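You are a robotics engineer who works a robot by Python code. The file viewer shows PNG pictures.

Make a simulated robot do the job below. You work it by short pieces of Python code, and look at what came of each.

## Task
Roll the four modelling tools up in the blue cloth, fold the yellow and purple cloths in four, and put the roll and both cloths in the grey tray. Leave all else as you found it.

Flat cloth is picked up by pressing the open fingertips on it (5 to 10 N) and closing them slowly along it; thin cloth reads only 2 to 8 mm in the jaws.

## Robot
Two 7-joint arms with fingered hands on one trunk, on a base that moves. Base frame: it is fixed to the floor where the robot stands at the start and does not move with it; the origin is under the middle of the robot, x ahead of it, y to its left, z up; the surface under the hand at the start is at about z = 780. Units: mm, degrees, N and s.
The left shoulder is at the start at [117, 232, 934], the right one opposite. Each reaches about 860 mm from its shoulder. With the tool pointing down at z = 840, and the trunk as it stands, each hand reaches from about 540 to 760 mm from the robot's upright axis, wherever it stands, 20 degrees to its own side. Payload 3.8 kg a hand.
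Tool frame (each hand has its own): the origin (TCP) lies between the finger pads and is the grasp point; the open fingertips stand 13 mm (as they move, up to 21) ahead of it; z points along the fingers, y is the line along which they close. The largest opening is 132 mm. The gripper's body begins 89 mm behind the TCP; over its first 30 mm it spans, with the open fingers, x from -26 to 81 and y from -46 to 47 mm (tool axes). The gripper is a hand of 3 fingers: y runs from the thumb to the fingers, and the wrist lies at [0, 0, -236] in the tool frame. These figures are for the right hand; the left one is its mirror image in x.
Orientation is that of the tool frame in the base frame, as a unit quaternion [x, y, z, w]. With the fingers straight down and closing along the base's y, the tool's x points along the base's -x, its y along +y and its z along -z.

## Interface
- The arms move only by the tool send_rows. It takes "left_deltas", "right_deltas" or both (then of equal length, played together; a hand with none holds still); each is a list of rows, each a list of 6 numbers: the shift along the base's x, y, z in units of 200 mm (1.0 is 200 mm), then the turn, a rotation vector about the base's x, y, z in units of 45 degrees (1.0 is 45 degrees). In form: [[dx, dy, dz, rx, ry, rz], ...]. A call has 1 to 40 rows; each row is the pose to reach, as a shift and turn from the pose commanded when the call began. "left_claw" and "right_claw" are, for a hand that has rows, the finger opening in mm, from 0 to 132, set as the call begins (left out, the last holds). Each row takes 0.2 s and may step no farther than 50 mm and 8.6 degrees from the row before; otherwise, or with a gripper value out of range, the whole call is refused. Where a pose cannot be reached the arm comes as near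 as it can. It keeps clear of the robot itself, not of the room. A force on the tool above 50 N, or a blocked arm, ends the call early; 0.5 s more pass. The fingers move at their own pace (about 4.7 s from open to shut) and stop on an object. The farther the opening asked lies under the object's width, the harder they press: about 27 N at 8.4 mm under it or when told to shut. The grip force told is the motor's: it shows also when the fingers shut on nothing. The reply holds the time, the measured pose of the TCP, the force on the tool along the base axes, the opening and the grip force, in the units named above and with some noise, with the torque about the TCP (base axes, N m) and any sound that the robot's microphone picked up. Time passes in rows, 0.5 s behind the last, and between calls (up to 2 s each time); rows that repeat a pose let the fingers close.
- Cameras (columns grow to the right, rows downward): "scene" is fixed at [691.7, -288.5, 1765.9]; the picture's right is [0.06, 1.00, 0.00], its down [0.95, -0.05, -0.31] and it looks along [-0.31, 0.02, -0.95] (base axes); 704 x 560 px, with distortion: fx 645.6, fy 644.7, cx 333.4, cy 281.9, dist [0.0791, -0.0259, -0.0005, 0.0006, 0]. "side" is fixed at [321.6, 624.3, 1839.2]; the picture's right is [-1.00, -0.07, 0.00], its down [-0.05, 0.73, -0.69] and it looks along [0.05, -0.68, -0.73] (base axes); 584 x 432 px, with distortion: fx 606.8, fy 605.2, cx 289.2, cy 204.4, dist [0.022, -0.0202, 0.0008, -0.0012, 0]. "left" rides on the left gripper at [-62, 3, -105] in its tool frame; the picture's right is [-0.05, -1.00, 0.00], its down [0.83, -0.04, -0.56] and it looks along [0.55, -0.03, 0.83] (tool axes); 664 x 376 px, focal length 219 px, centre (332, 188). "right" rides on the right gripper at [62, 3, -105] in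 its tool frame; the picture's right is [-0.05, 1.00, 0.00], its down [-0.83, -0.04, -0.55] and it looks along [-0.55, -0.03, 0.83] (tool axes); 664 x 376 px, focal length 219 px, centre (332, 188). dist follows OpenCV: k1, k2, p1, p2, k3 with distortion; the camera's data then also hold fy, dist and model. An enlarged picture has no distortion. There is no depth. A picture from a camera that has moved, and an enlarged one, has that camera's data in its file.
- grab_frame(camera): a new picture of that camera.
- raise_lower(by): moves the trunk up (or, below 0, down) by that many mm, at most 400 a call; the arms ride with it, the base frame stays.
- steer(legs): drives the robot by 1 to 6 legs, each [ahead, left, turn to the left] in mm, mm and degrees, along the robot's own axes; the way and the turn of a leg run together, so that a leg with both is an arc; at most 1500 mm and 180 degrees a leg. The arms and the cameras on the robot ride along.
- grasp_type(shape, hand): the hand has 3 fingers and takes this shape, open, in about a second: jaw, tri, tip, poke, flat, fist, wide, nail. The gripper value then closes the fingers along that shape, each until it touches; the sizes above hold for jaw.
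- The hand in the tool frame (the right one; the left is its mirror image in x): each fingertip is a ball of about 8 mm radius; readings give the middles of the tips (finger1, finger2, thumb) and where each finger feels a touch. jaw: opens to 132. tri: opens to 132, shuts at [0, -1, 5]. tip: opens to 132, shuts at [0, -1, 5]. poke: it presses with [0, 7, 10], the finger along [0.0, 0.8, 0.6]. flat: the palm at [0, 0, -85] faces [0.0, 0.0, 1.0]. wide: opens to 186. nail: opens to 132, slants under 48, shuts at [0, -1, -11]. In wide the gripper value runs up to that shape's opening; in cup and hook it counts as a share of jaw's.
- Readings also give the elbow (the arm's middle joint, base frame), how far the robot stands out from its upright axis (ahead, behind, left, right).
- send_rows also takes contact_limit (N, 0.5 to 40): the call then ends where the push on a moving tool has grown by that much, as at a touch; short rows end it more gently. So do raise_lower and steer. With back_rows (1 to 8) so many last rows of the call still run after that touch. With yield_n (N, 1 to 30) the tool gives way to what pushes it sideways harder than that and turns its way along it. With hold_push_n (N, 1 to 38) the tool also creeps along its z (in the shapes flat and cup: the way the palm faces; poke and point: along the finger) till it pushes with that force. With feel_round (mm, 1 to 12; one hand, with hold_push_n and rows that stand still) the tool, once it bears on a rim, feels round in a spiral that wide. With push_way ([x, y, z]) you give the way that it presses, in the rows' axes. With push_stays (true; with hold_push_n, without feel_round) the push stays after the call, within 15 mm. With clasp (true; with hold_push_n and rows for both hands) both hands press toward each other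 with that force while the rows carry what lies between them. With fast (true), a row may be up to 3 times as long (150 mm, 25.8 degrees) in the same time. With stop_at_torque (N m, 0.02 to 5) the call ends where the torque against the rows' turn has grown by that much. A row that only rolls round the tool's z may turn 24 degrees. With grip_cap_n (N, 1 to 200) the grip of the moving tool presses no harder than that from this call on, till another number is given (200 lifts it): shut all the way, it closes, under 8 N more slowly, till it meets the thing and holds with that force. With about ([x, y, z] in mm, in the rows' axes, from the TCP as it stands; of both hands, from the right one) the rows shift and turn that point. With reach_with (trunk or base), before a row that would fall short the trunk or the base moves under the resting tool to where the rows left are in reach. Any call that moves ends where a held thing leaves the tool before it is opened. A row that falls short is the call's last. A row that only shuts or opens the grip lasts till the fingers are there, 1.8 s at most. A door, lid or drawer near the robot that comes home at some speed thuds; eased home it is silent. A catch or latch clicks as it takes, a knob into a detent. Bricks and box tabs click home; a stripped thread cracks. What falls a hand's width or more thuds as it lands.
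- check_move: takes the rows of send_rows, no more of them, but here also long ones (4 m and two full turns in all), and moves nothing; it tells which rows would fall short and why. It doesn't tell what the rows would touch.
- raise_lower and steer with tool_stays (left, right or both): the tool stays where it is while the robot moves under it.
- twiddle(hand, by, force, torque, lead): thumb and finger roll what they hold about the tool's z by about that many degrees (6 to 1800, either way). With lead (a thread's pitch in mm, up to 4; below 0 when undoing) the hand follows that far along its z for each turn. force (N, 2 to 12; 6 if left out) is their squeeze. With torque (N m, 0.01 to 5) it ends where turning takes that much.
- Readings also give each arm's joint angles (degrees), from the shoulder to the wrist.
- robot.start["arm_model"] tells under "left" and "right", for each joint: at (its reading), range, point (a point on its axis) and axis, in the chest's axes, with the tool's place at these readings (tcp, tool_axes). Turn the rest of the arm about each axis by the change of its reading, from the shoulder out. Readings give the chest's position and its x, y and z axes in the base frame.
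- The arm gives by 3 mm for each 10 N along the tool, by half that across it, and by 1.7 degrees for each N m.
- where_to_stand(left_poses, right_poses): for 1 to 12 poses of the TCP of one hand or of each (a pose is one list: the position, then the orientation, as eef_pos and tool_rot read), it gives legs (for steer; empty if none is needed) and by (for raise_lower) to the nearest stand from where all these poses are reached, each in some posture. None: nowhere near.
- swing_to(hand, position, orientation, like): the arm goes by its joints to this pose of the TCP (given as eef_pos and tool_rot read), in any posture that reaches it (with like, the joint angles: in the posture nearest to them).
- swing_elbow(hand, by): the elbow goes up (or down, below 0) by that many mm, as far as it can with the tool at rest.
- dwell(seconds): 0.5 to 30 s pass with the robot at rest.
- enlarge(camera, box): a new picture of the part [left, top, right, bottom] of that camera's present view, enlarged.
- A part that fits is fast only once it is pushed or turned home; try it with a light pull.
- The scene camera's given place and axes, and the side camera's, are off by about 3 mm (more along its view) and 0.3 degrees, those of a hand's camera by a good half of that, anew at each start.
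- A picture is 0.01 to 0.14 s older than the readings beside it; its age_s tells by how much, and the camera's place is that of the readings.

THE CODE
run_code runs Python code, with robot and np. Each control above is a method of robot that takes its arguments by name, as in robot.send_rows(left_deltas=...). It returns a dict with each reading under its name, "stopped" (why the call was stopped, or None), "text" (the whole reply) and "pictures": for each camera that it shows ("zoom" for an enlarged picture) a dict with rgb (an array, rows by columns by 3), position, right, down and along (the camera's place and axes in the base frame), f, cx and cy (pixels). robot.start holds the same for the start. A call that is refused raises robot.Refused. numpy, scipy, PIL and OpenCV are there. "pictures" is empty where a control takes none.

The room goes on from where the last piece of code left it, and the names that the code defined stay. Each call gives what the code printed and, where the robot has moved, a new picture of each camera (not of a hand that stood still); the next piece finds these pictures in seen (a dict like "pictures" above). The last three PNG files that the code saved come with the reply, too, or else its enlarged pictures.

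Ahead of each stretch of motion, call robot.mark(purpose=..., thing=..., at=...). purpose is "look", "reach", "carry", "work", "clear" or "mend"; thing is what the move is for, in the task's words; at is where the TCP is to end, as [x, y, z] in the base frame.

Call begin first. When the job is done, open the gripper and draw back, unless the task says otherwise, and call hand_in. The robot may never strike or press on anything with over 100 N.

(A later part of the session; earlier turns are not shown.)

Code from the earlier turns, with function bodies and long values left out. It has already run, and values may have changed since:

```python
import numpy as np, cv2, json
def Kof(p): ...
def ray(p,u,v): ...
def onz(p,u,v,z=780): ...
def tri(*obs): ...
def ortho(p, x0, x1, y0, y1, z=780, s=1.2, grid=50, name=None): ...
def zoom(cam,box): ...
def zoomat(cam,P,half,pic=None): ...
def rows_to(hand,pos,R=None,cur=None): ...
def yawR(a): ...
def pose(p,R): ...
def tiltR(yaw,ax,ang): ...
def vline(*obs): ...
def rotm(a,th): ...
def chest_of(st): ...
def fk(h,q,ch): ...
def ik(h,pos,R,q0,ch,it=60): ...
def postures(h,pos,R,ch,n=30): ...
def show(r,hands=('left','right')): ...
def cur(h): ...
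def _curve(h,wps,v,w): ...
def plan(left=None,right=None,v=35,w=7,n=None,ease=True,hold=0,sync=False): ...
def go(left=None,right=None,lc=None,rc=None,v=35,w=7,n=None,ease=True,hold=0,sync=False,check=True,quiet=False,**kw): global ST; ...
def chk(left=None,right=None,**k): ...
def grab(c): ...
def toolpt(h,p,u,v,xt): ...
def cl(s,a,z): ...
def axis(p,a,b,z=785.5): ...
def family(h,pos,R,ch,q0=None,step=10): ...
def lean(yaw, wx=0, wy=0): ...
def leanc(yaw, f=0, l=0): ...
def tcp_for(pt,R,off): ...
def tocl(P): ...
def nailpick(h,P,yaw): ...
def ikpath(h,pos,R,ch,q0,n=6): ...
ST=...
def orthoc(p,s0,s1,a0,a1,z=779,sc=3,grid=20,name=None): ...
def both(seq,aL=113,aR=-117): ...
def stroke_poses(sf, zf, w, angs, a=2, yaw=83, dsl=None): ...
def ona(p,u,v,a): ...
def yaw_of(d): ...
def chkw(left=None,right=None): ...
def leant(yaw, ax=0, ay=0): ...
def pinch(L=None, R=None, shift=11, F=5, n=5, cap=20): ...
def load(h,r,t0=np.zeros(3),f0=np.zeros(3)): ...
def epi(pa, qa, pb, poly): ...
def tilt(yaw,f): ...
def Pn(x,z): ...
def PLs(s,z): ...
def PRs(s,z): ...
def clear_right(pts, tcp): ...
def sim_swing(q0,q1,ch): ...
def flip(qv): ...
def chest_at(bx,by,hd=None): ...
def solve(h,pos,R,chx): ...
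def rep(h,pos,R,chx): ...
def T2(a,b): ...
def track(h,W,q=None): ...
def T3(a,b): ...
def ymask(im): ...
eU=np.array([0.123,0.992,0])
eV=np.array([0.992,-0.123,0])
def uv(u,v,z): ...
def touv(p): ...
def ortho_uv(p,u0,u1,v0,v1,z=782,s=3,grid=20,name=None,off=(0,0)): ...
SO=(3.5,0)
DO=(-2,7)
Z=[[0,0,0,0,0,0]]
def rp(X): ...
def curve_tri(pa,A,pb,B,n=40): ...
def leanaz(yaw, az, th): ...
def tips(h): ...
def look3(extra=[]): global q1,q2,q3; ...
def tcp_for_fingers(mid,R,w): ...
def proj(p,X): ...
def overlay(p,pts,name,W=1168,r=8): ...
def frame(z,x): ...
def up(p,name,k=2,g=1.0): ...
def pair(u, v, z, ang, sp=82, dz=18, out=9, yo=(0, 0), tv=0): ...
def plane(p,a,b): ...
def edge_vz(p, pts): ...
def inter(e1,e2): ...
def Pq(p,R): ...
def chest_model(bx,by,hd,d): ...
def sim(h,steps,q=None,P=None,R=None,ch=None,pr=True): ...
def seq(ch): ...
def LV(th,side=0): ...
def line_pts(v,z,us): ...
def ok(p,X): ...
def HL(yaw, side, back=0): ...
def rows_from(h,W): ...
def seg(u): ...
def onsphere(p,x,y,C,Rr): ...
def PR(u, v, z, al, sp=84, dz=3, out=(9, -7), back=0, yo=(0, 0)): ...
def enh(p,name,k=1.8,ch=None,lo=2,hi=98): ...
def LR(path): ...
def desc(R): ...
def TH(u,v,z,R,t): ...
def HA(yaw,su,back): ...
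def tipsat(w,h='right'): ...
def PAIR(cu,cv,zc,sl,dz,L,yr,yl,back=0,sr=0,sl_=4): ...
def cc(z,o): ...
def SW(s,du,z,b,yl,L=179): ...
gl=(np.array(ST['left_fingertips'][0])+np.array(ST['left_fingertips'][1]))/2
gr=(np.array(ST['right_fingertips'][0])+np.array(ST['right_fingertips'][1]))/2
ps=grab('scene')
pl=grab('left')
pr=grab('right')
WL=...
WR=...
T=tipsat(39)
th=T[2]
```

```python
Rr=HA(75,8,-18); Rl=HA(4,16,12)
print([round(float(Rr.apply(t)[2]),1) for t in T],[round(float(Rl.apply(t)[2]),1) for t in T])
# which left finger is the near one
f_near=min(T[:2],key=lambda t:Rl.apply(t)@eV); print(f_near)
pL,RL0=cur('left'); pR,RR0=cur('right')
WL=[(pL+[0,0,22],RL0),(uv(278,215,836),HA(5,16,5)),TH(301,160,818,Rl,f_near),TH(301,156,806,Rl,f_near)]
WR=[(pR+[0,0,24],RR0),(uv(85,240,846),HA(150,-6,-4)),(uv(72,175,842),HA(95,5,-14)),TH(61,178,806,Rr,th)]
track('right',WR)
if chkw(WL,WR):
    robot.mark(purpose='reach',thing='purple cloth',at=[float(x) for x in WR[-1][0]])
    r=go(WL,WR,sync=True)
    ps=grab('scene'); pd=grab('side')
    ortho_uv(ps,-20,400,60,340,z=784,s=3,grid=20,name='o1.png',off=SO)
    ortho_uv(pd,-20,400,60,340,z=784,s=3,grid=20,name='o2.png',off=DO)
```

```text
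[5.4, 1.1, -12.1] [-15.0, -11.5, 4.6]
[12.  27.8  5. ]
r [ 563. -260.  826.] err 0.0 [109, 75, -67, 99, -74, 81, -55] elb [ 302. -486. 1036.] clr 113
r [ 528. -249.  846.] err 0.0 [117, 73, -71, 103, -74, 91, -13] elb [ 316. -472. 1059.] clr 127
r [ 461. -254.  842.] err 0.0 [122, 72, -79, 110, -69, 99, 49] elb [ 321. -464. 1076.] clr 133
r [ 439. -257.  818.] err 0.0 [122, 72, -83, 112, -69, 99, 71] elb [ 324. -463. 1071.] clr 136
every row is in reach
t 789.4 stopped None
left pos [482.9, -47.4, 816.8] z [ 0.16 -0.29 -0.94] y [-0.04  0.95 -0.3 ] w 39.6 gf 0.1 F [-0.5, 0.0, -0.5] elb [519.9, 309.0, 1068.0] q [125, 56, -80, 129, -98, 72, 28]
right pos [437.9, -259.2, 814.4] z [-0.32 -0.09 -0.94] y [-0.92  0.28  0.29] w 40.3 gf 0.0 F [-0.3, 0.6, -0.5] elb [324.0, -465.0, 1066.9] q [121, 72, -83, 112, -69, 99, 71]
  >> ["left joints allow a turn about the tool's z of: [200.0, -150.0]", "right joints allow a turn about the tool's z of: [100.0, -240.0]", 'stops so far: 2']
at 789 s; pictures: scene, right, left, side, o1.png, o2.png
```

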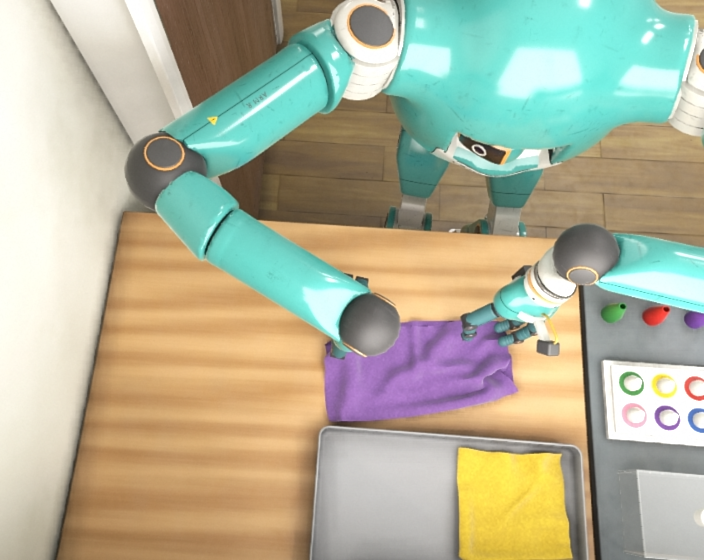

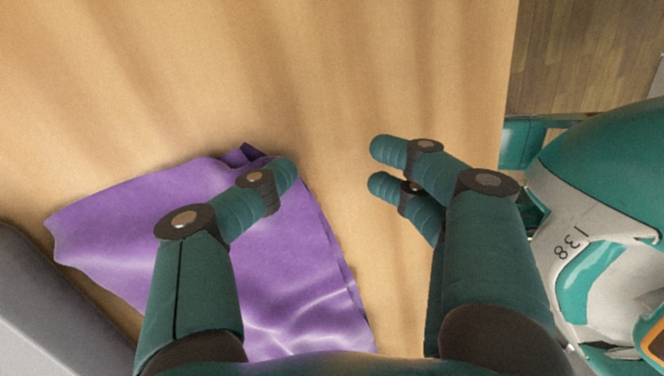

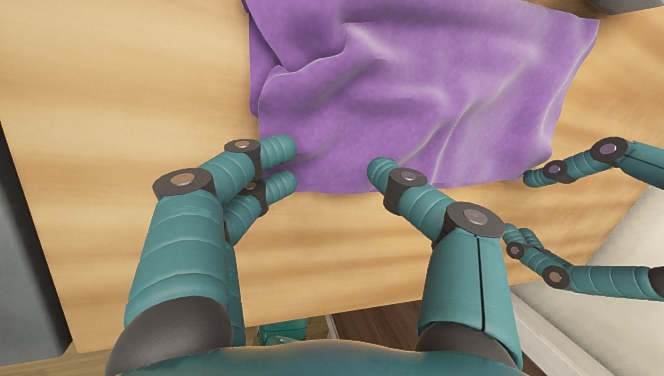

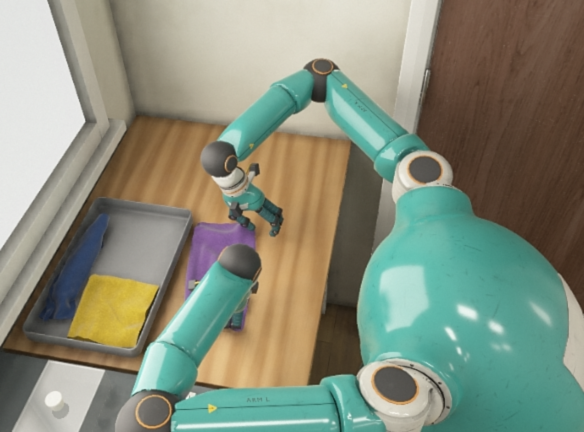

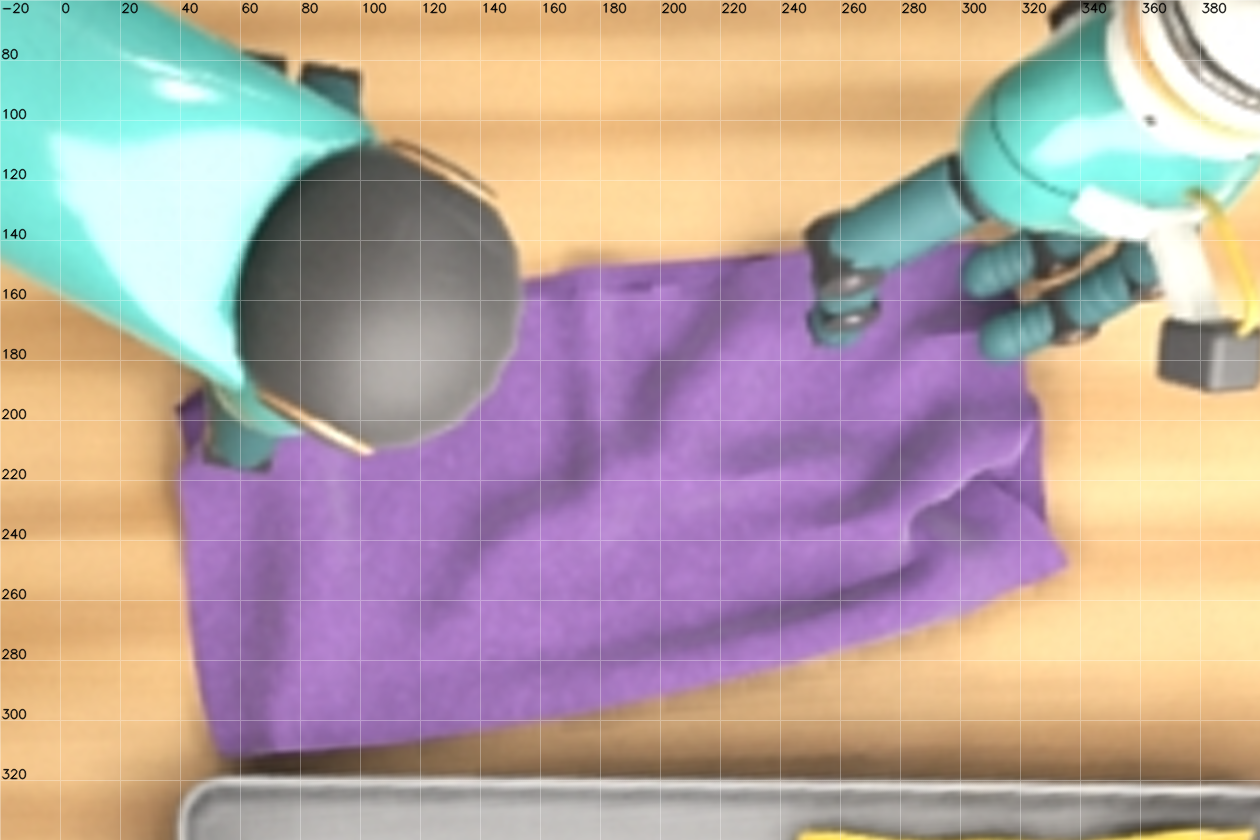

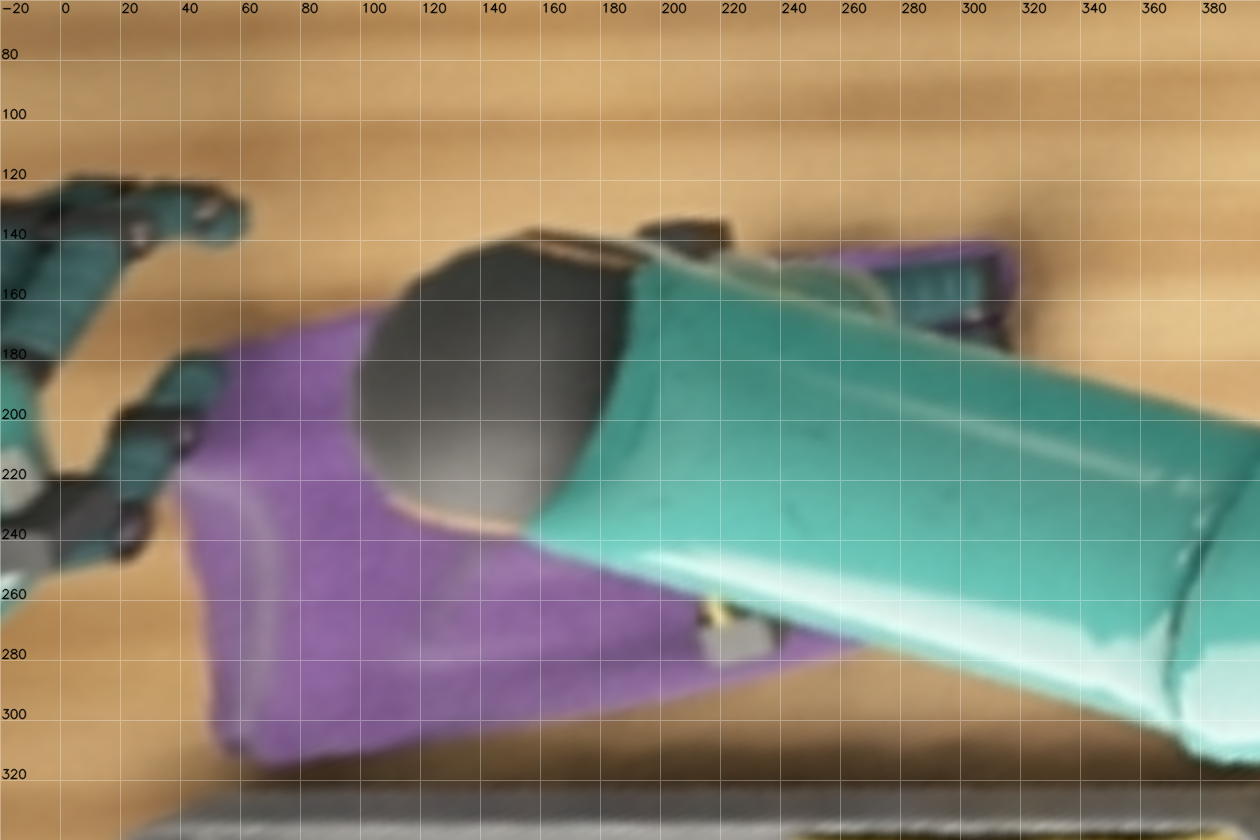

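```python
zr=zoom('right',(130,90,430,300)); up(zr,'zr.png',2,0.75)
zl=zoom('left',(190,0,490,220)); up(zl,'zl.png',2,0.8)
pr=grab('right'); ortho_uv(pr,0,200,120,330,z=783,s=5,grid=20,name='o1.png')
print(zr['rgb'].shape)
```

```text
(376, 664, 3)
at 789 s; pictures: zr.png, zl.png, o1.png
```

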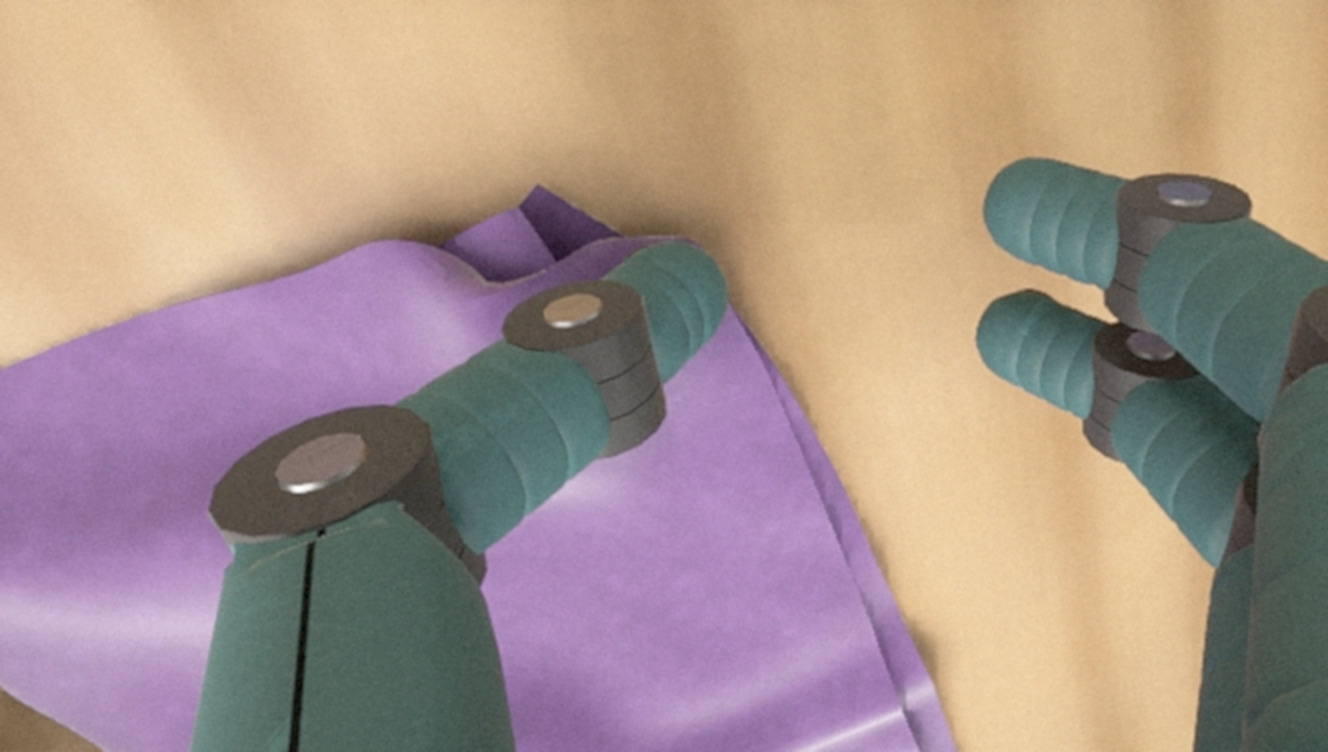

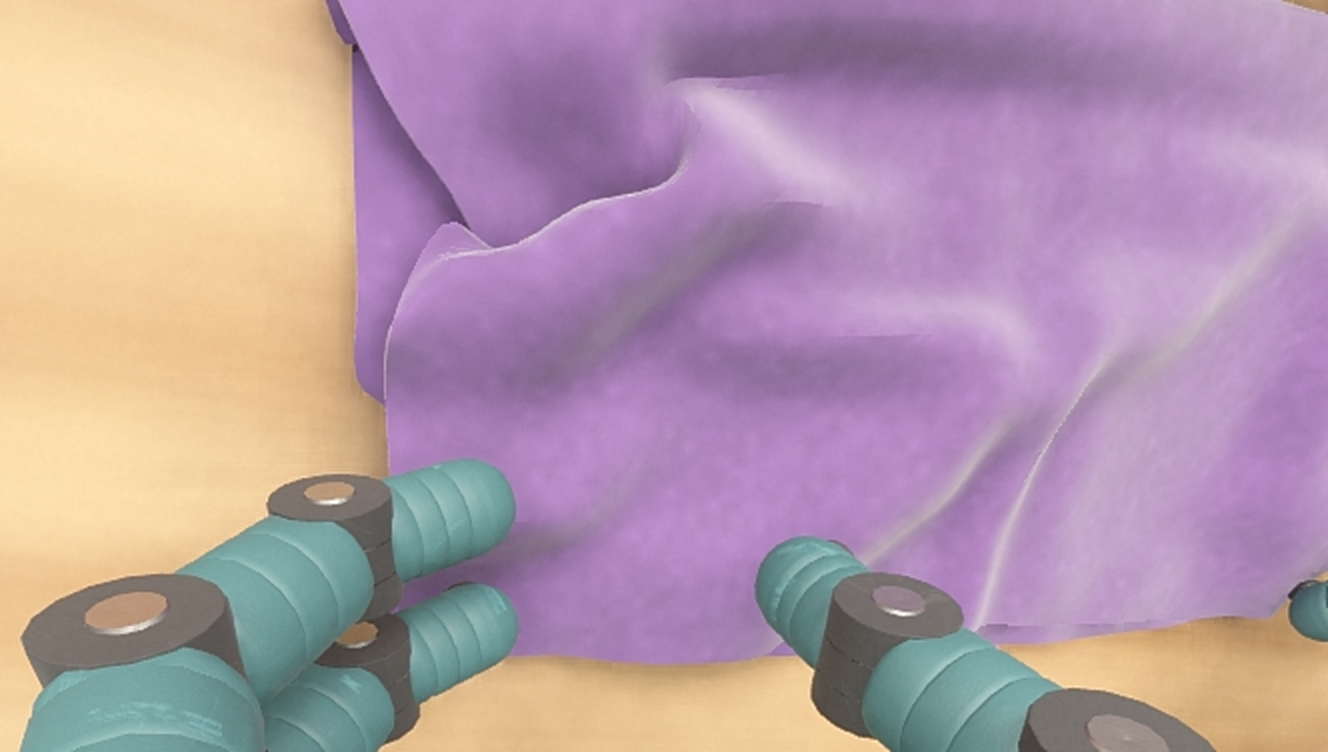

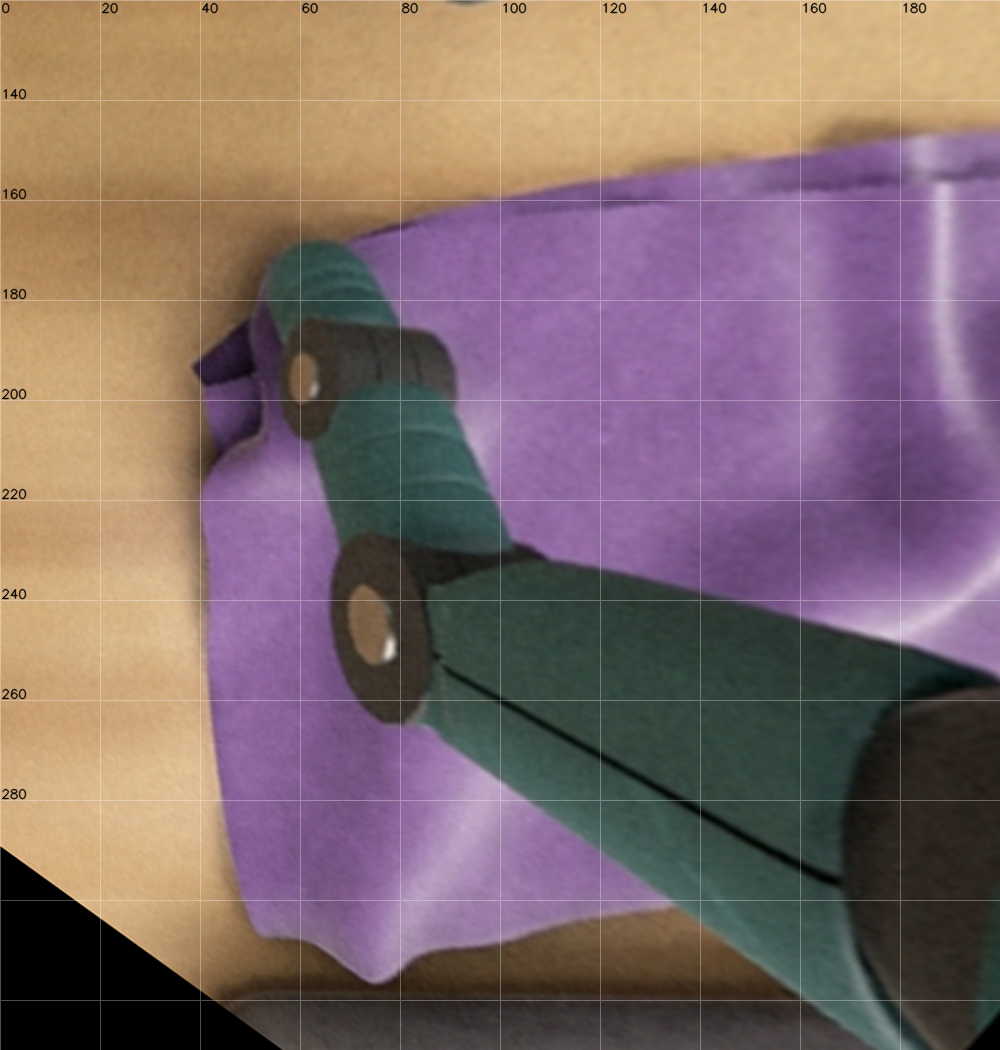

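```python
Rl=HA(12,16,19)
print([round(float(Rl.apply(t)[2]),1) for t in T])
WL=[TH(308.5,150.5,799,Rl,f_near),TH(309,150,791,Rl,f_near)]
WR=[TH(57,172,799,Rr,th),TH(56,171,791,Rr,th)]
robot.mark(purpose='reach',thing='purple cloth',at=[float(x) for x in WR[-1][0]])
r=go(WL,WR,sync=True,v=14,w=5,quiet=True)
r=robot.send_rows(left_deltas=Z*3,right_deltas=Z*3,hold_push_n=3,push_way=[0,0,-1]); ST.update(r); show(r)
print([np.round(np.r_[touv(t),t[2]],1) for t in tips('left')],[np.round(np.r_[touv(t),t[2]],1) for t in tips('right')])
zr=zoom('right',(130,90,430,300)); up(zr,'zr.png',2,0.75)
zl=zoom('left',(150,30,450,250)); up(zl,'zl.png',2,0.8)
```

```text
[-17.1, -12.0, 6.2]
t 791.5 stopped None
left pos [479.8, -36.6, 804.3] z [ 0.28 -0.31 -0.91] y [-0.15  0.92 -0.36] w 39.2 gf 0.1 F [-0.1, 0.2, 0.5] elb [519.8, 311.9, 1063.9] q [124, 57, -82, 136, -110, 73, 44]
right pos [431.7, -261.2, 803.9] z [-0.32 -0.09 -0.94] y [-0.92  0.28  0.28] w 40.3 gf 0.1 F [0.4, -0.1, 3.9] elb [320.1, -469.0, 1063.1] q [120, 73, -83, 114, -70, 97, 72]
[array([317.2, 171.1, 792. ]), array([310. , 149.2, 787.1]), array([262.9, 175.3, 811.2])] [array([ 53.1, 117.1, 809. ]), array([ 77.7, 119.4, 805.2]), array([ 55.7, 172.7, 791.3])]
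at 792 s; pictures: scene, right, left, side, zr.png, zl.png
```

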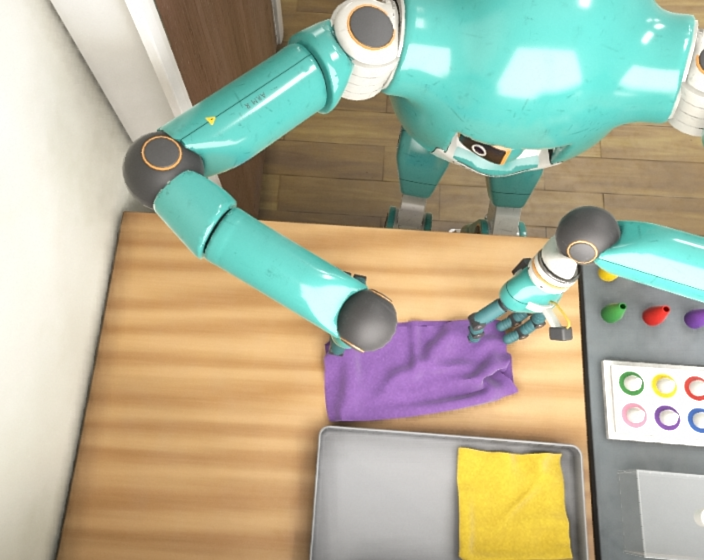

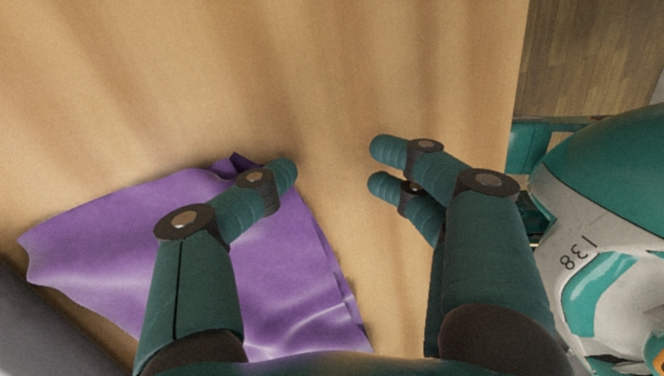

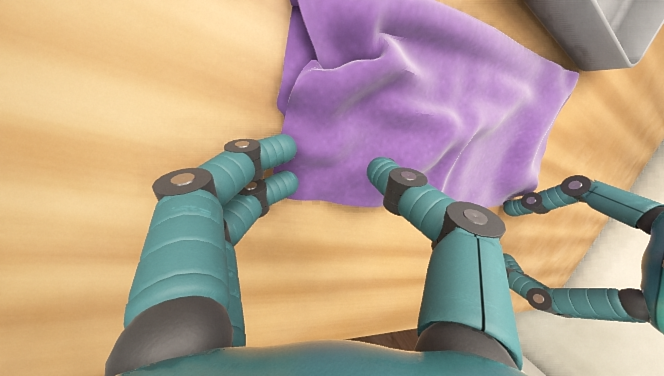

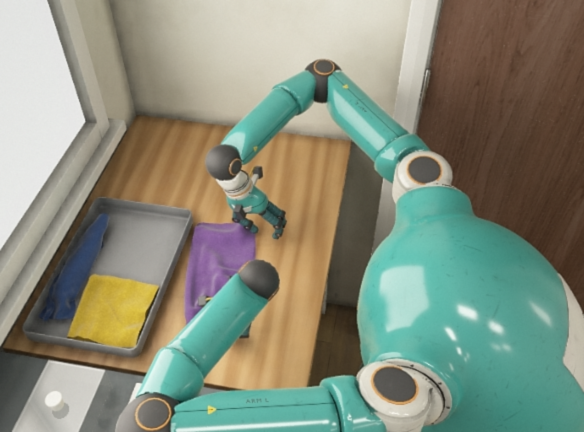

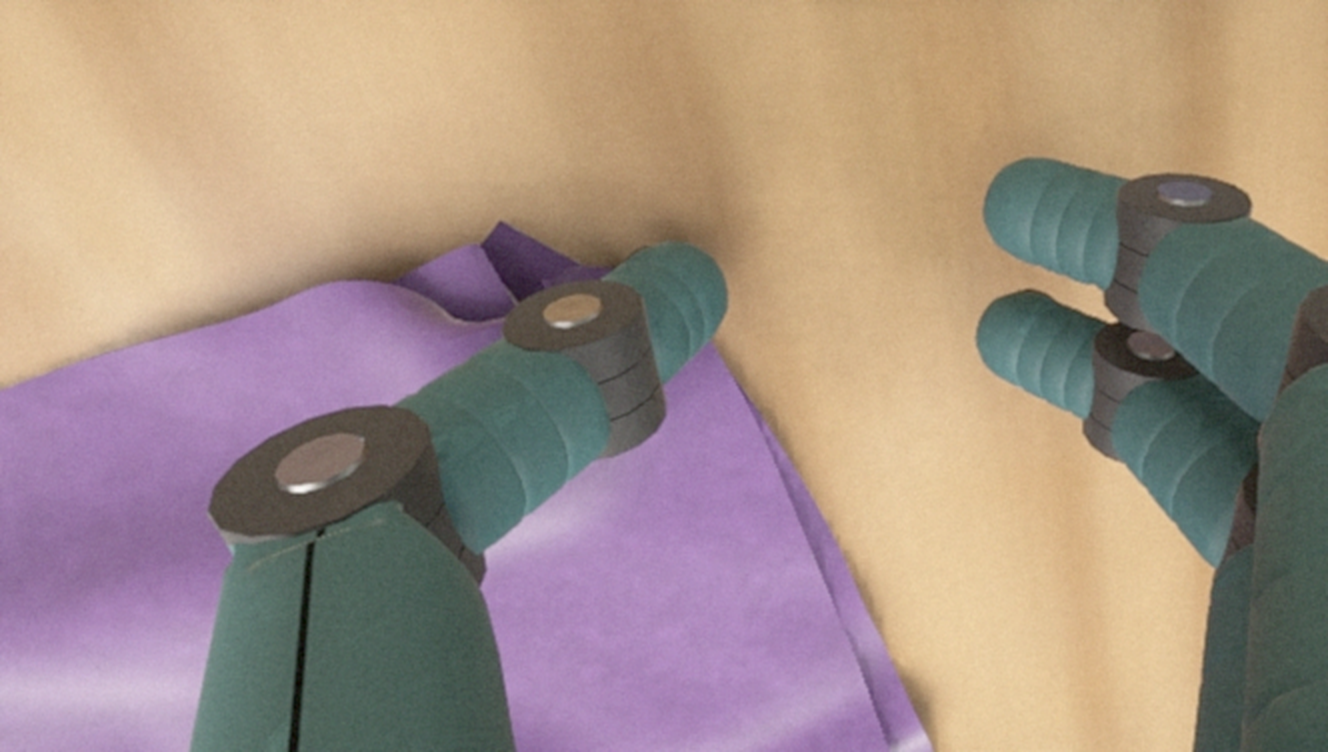

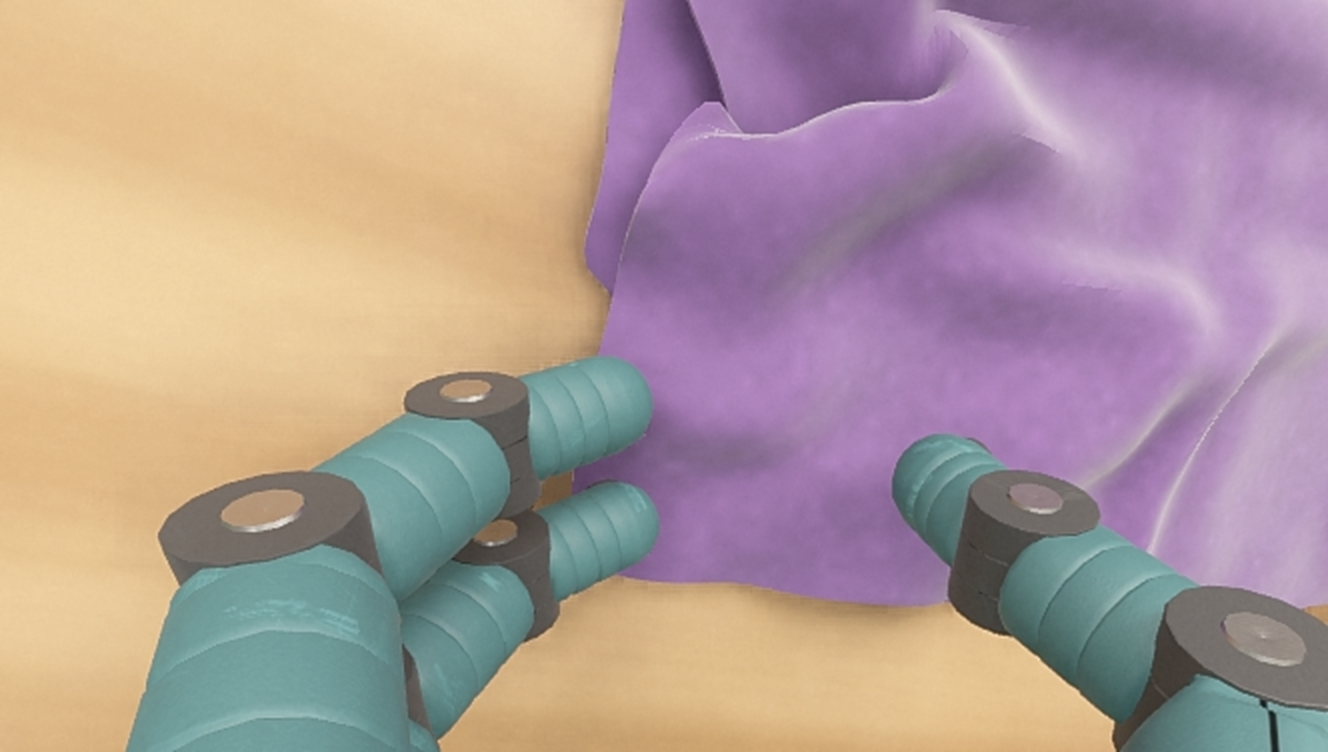

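```python
def drag(dl,dr,n,pre=0,push=3,post=1):
    a={}
    for h,d in(('left',dl),('right',dr)):
        if d is None: continue
        D=np.r_[eU[:2]*d[0]+eV[:2]*d[1],0]
        rows=[[0]*6]*pre+[list(map(float,np.r_[D*(k+1)/n/200,0,0,0])) for k in range(n)]
        a[h+'_deltas']=rows+[rows[-1]]*post
    r=robot.send_rows(**a,hold_push_n=push,push_way=[0,0,-1]); ST.update(r); show(r,[h for h,d in(('left',dl),('right',dr)) if d is not None]); return r
def tp():
    for h in('left','right'): print(h,[np.round(np.r_[touv(t),t[2]],1).tolist() for t in tips(h)])
robot.mark(purpose='work',thing='purple cloth',at=[float(x) for x in cur('right')[0]-np.r_[eU[:2]*31,0]])
r=drag((-4,-17),(-16,0),3,pre=2,post=0); tp()
ps=grab('scene'); pr=grab('right')
ortho_uv(ps,-20,400,60,340,z=784,s=3,grid=20,name='o1.png',off=SO)
zr=zoom('right',(130,90,430,300)); up(zr,'zr.png',2,0.75)
zl=zoom('left',(150,0,450,220)); up(zl,'zl.png',2,0.8)
```

```text
t 793.2 stopped None
left pos [462.2, -38.7, 803.4] z [ 0.28 -0.31 -0.91] y [-0.15  0.92 -0.36] w 39.2 gf 0.0 F [0.3, -0.4, 2.4] elb [522.0, 300.8, 1062.1] q [124, 55, -82, 138, -111, 75, 48]
right pos [429.4, -276.9, 803.7] z [-0.32 -0.09 -0.94] y [-0.92  0.27  0.29] w 40.3 gf 0.1 F [-0.9, 1.3, 2.7] elb [308.9, -478.1, 1062.9] q [119, 75, -83, 114, -70, 98, 69]
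left [[312.9, 153.9, 791.1], [303.1, 133.2, 786.9], [258.6, 158.1, 810.3]]
right [[37.1, 116.8, 808.9], [61.7, 119.0, 805.1], [40.0, 172.3, 791.0]]
at 793 s; pictures: scene, right, left, side, o1.png, zr.png, zl.png
```

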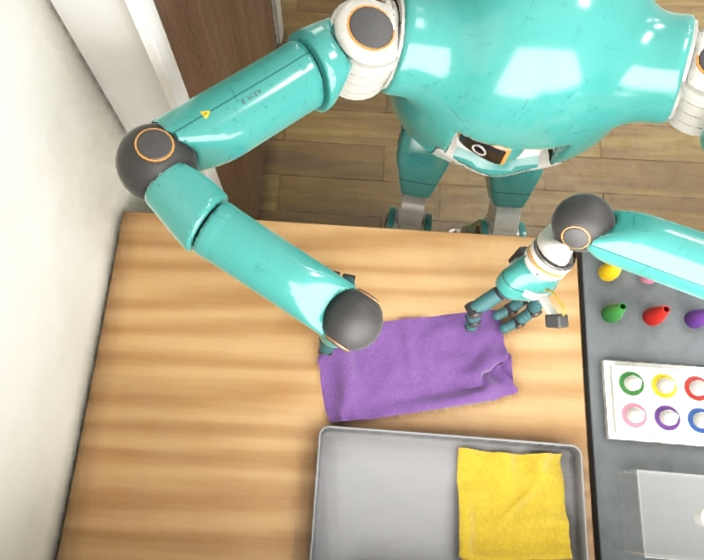

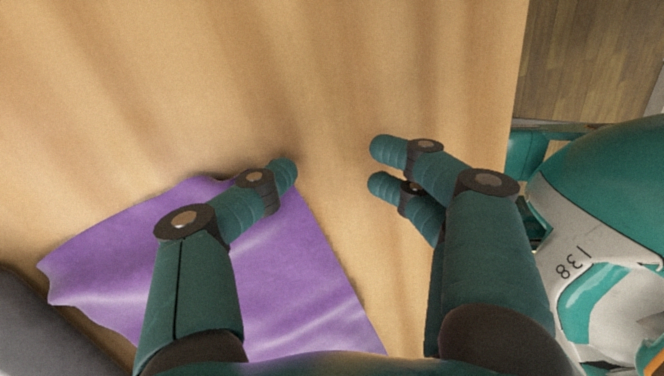

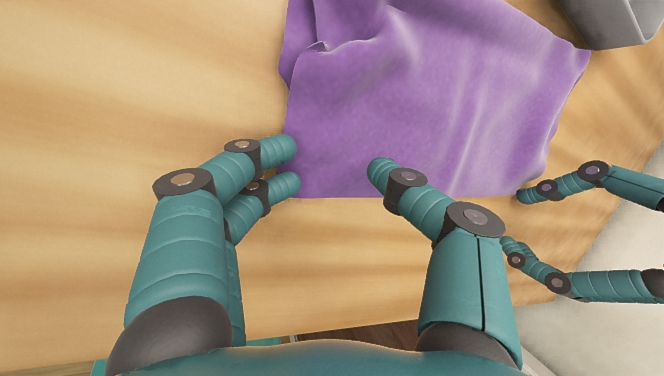

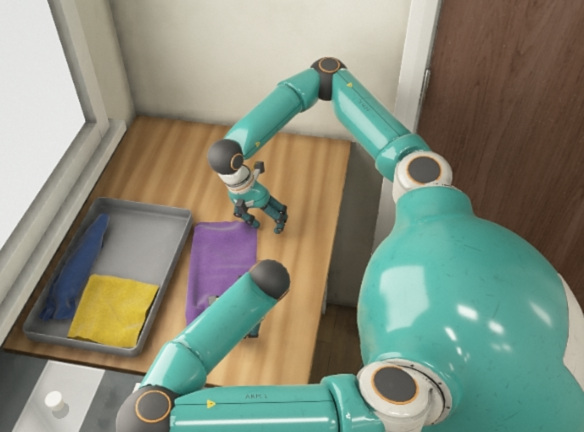

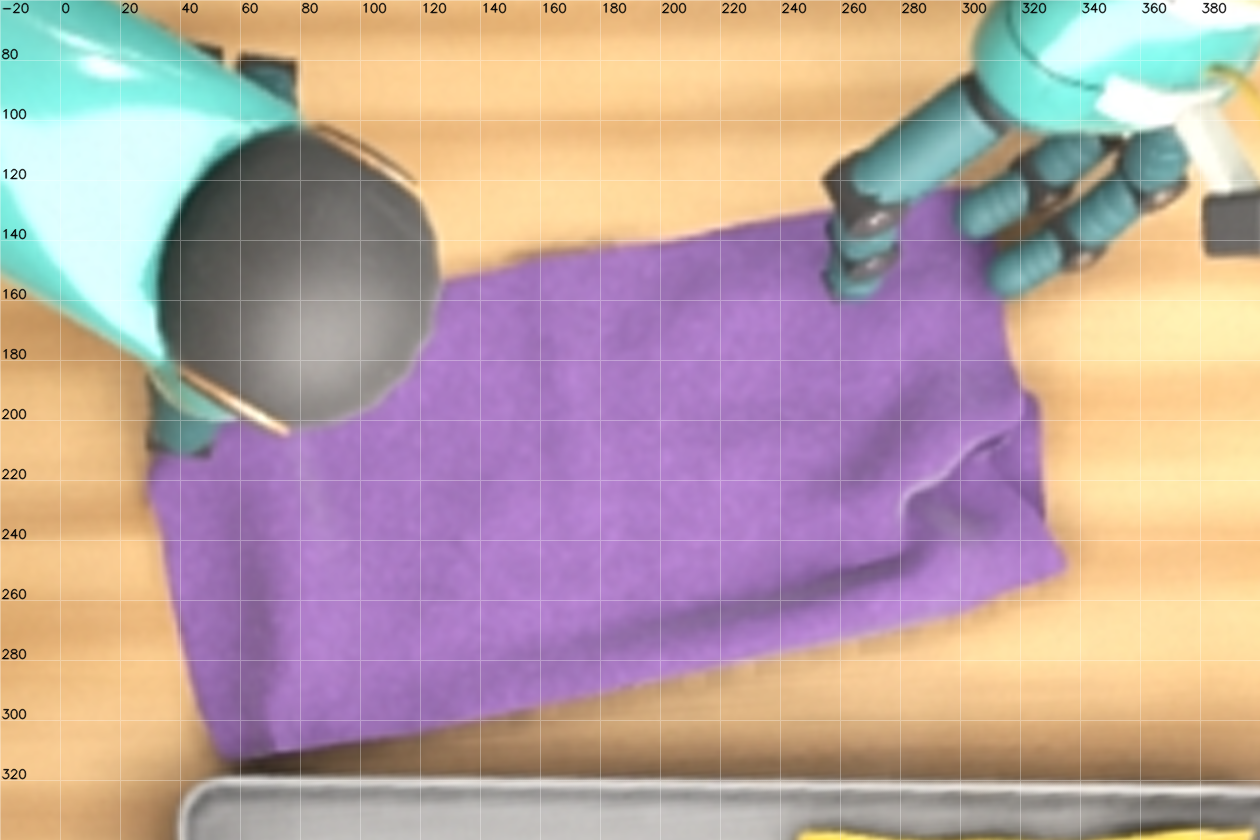

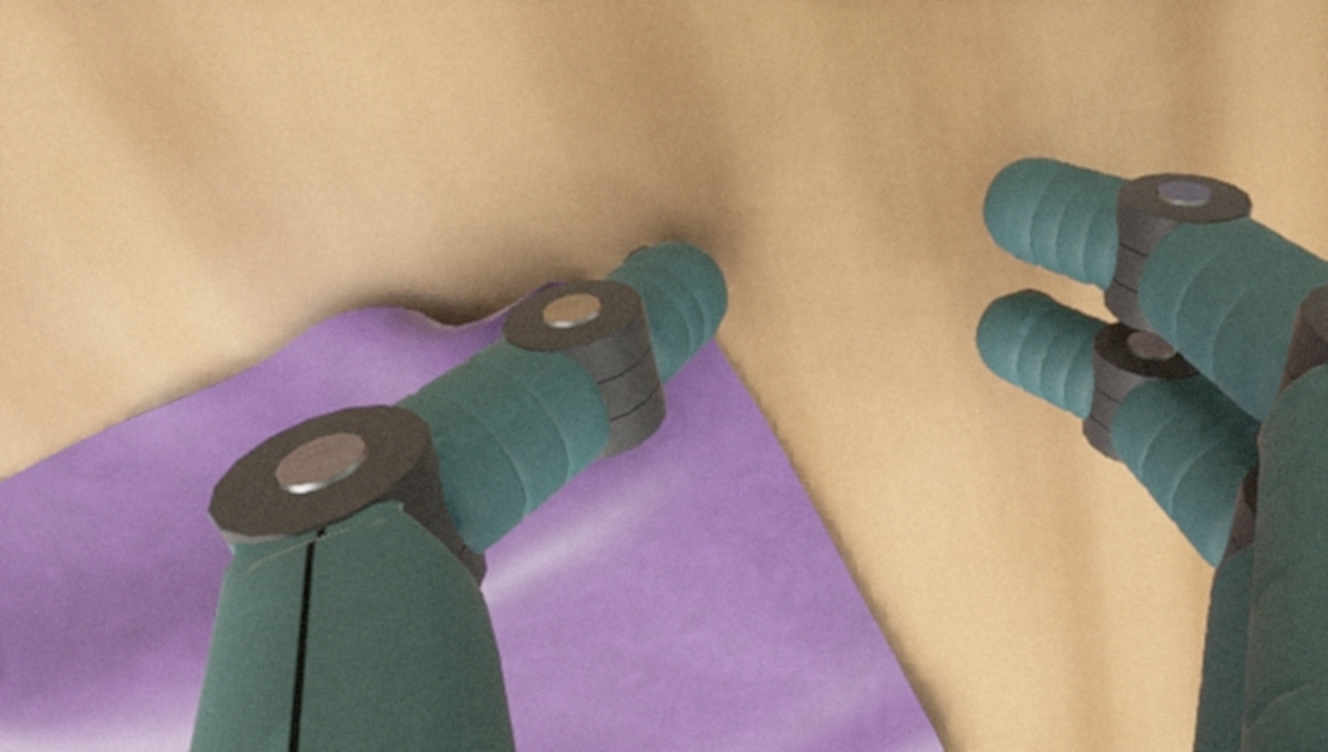

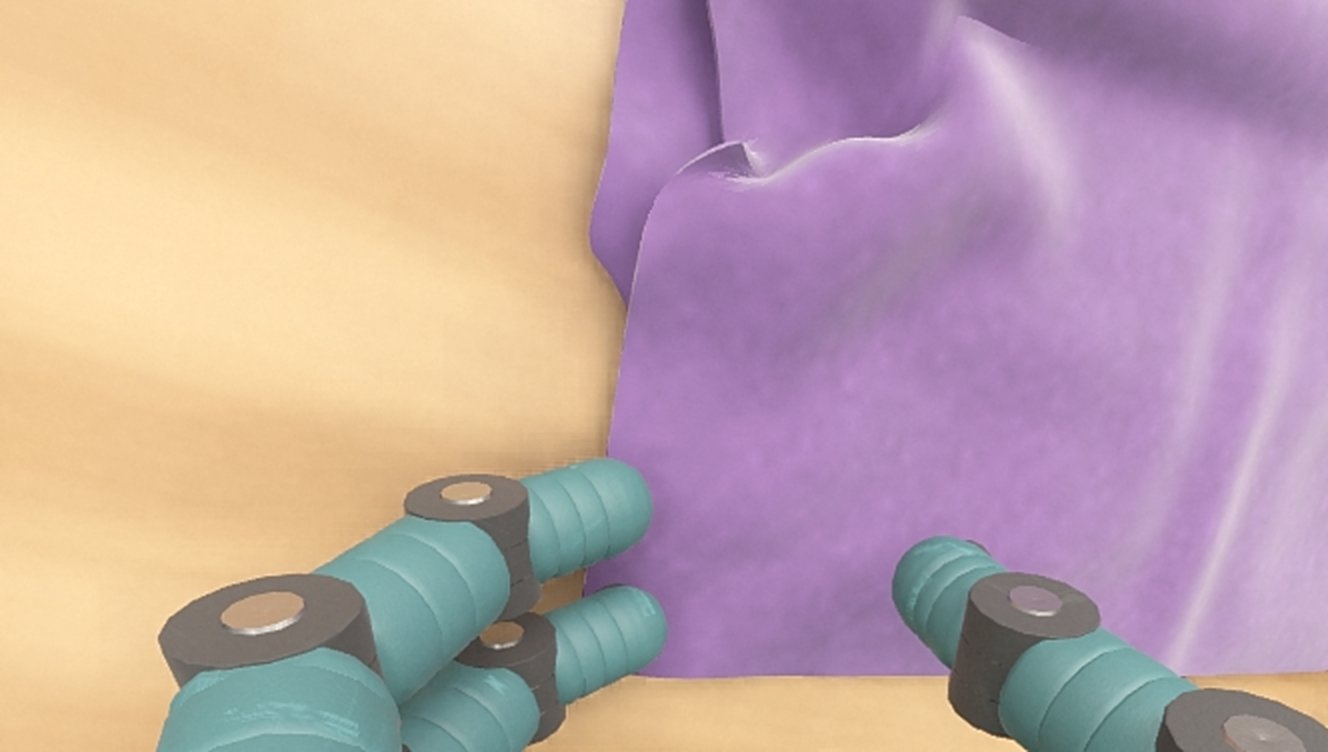

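```python
r=drag((-7,-17),(-12,0),3,pre=0,post=0); tp()
ps=grab('scene'); pd=grab('side')
ortho_uv(ps,-20,400,60,340,z=784,s=3,grid=20,name='o1.png',off=SO)
zr=zoom('right',(0,90,430,376)); up(zr,'zr.png',2,0.75)
pl=grab('left'); up(pl,'zl.png',2,0.8)
```

```text
t 794.2 stopped None
left pos [444.7, -43.7, 804.3] z [ 0.29 -0.31 -0.91] y [-0.15  0.92 -0.36] w 39.2 gf 0.1 F [1.0, 0.1, 4.4] elb [524.9, 286.0, 1062.0] q [125, 52, -81, 140, -111, 77, 52]
right pos [428.4, -288.7, 803.9] z [-0.32 -0.09 -0.94] y [-0.92  0.27  0.29] w 41.4 gf 0.1 F [-0.4, 1.4, 2.4] elb [301.0, -483.1, 1063.1] q [119, 77, -83, 114, -71, 98, 67]
left [[305.9, 137.2, 792.1], [298.5, 115.3, 787.4], [251.5, 141.4, 811.1]]
right [[25.3, 117.2, 809.1], [49.9, 119.4, 805.3], [27.3, 173.8, 790.8]]
at 794 s; pictures: scene, right, left, side, o1.png, zr.png, zl.png
```

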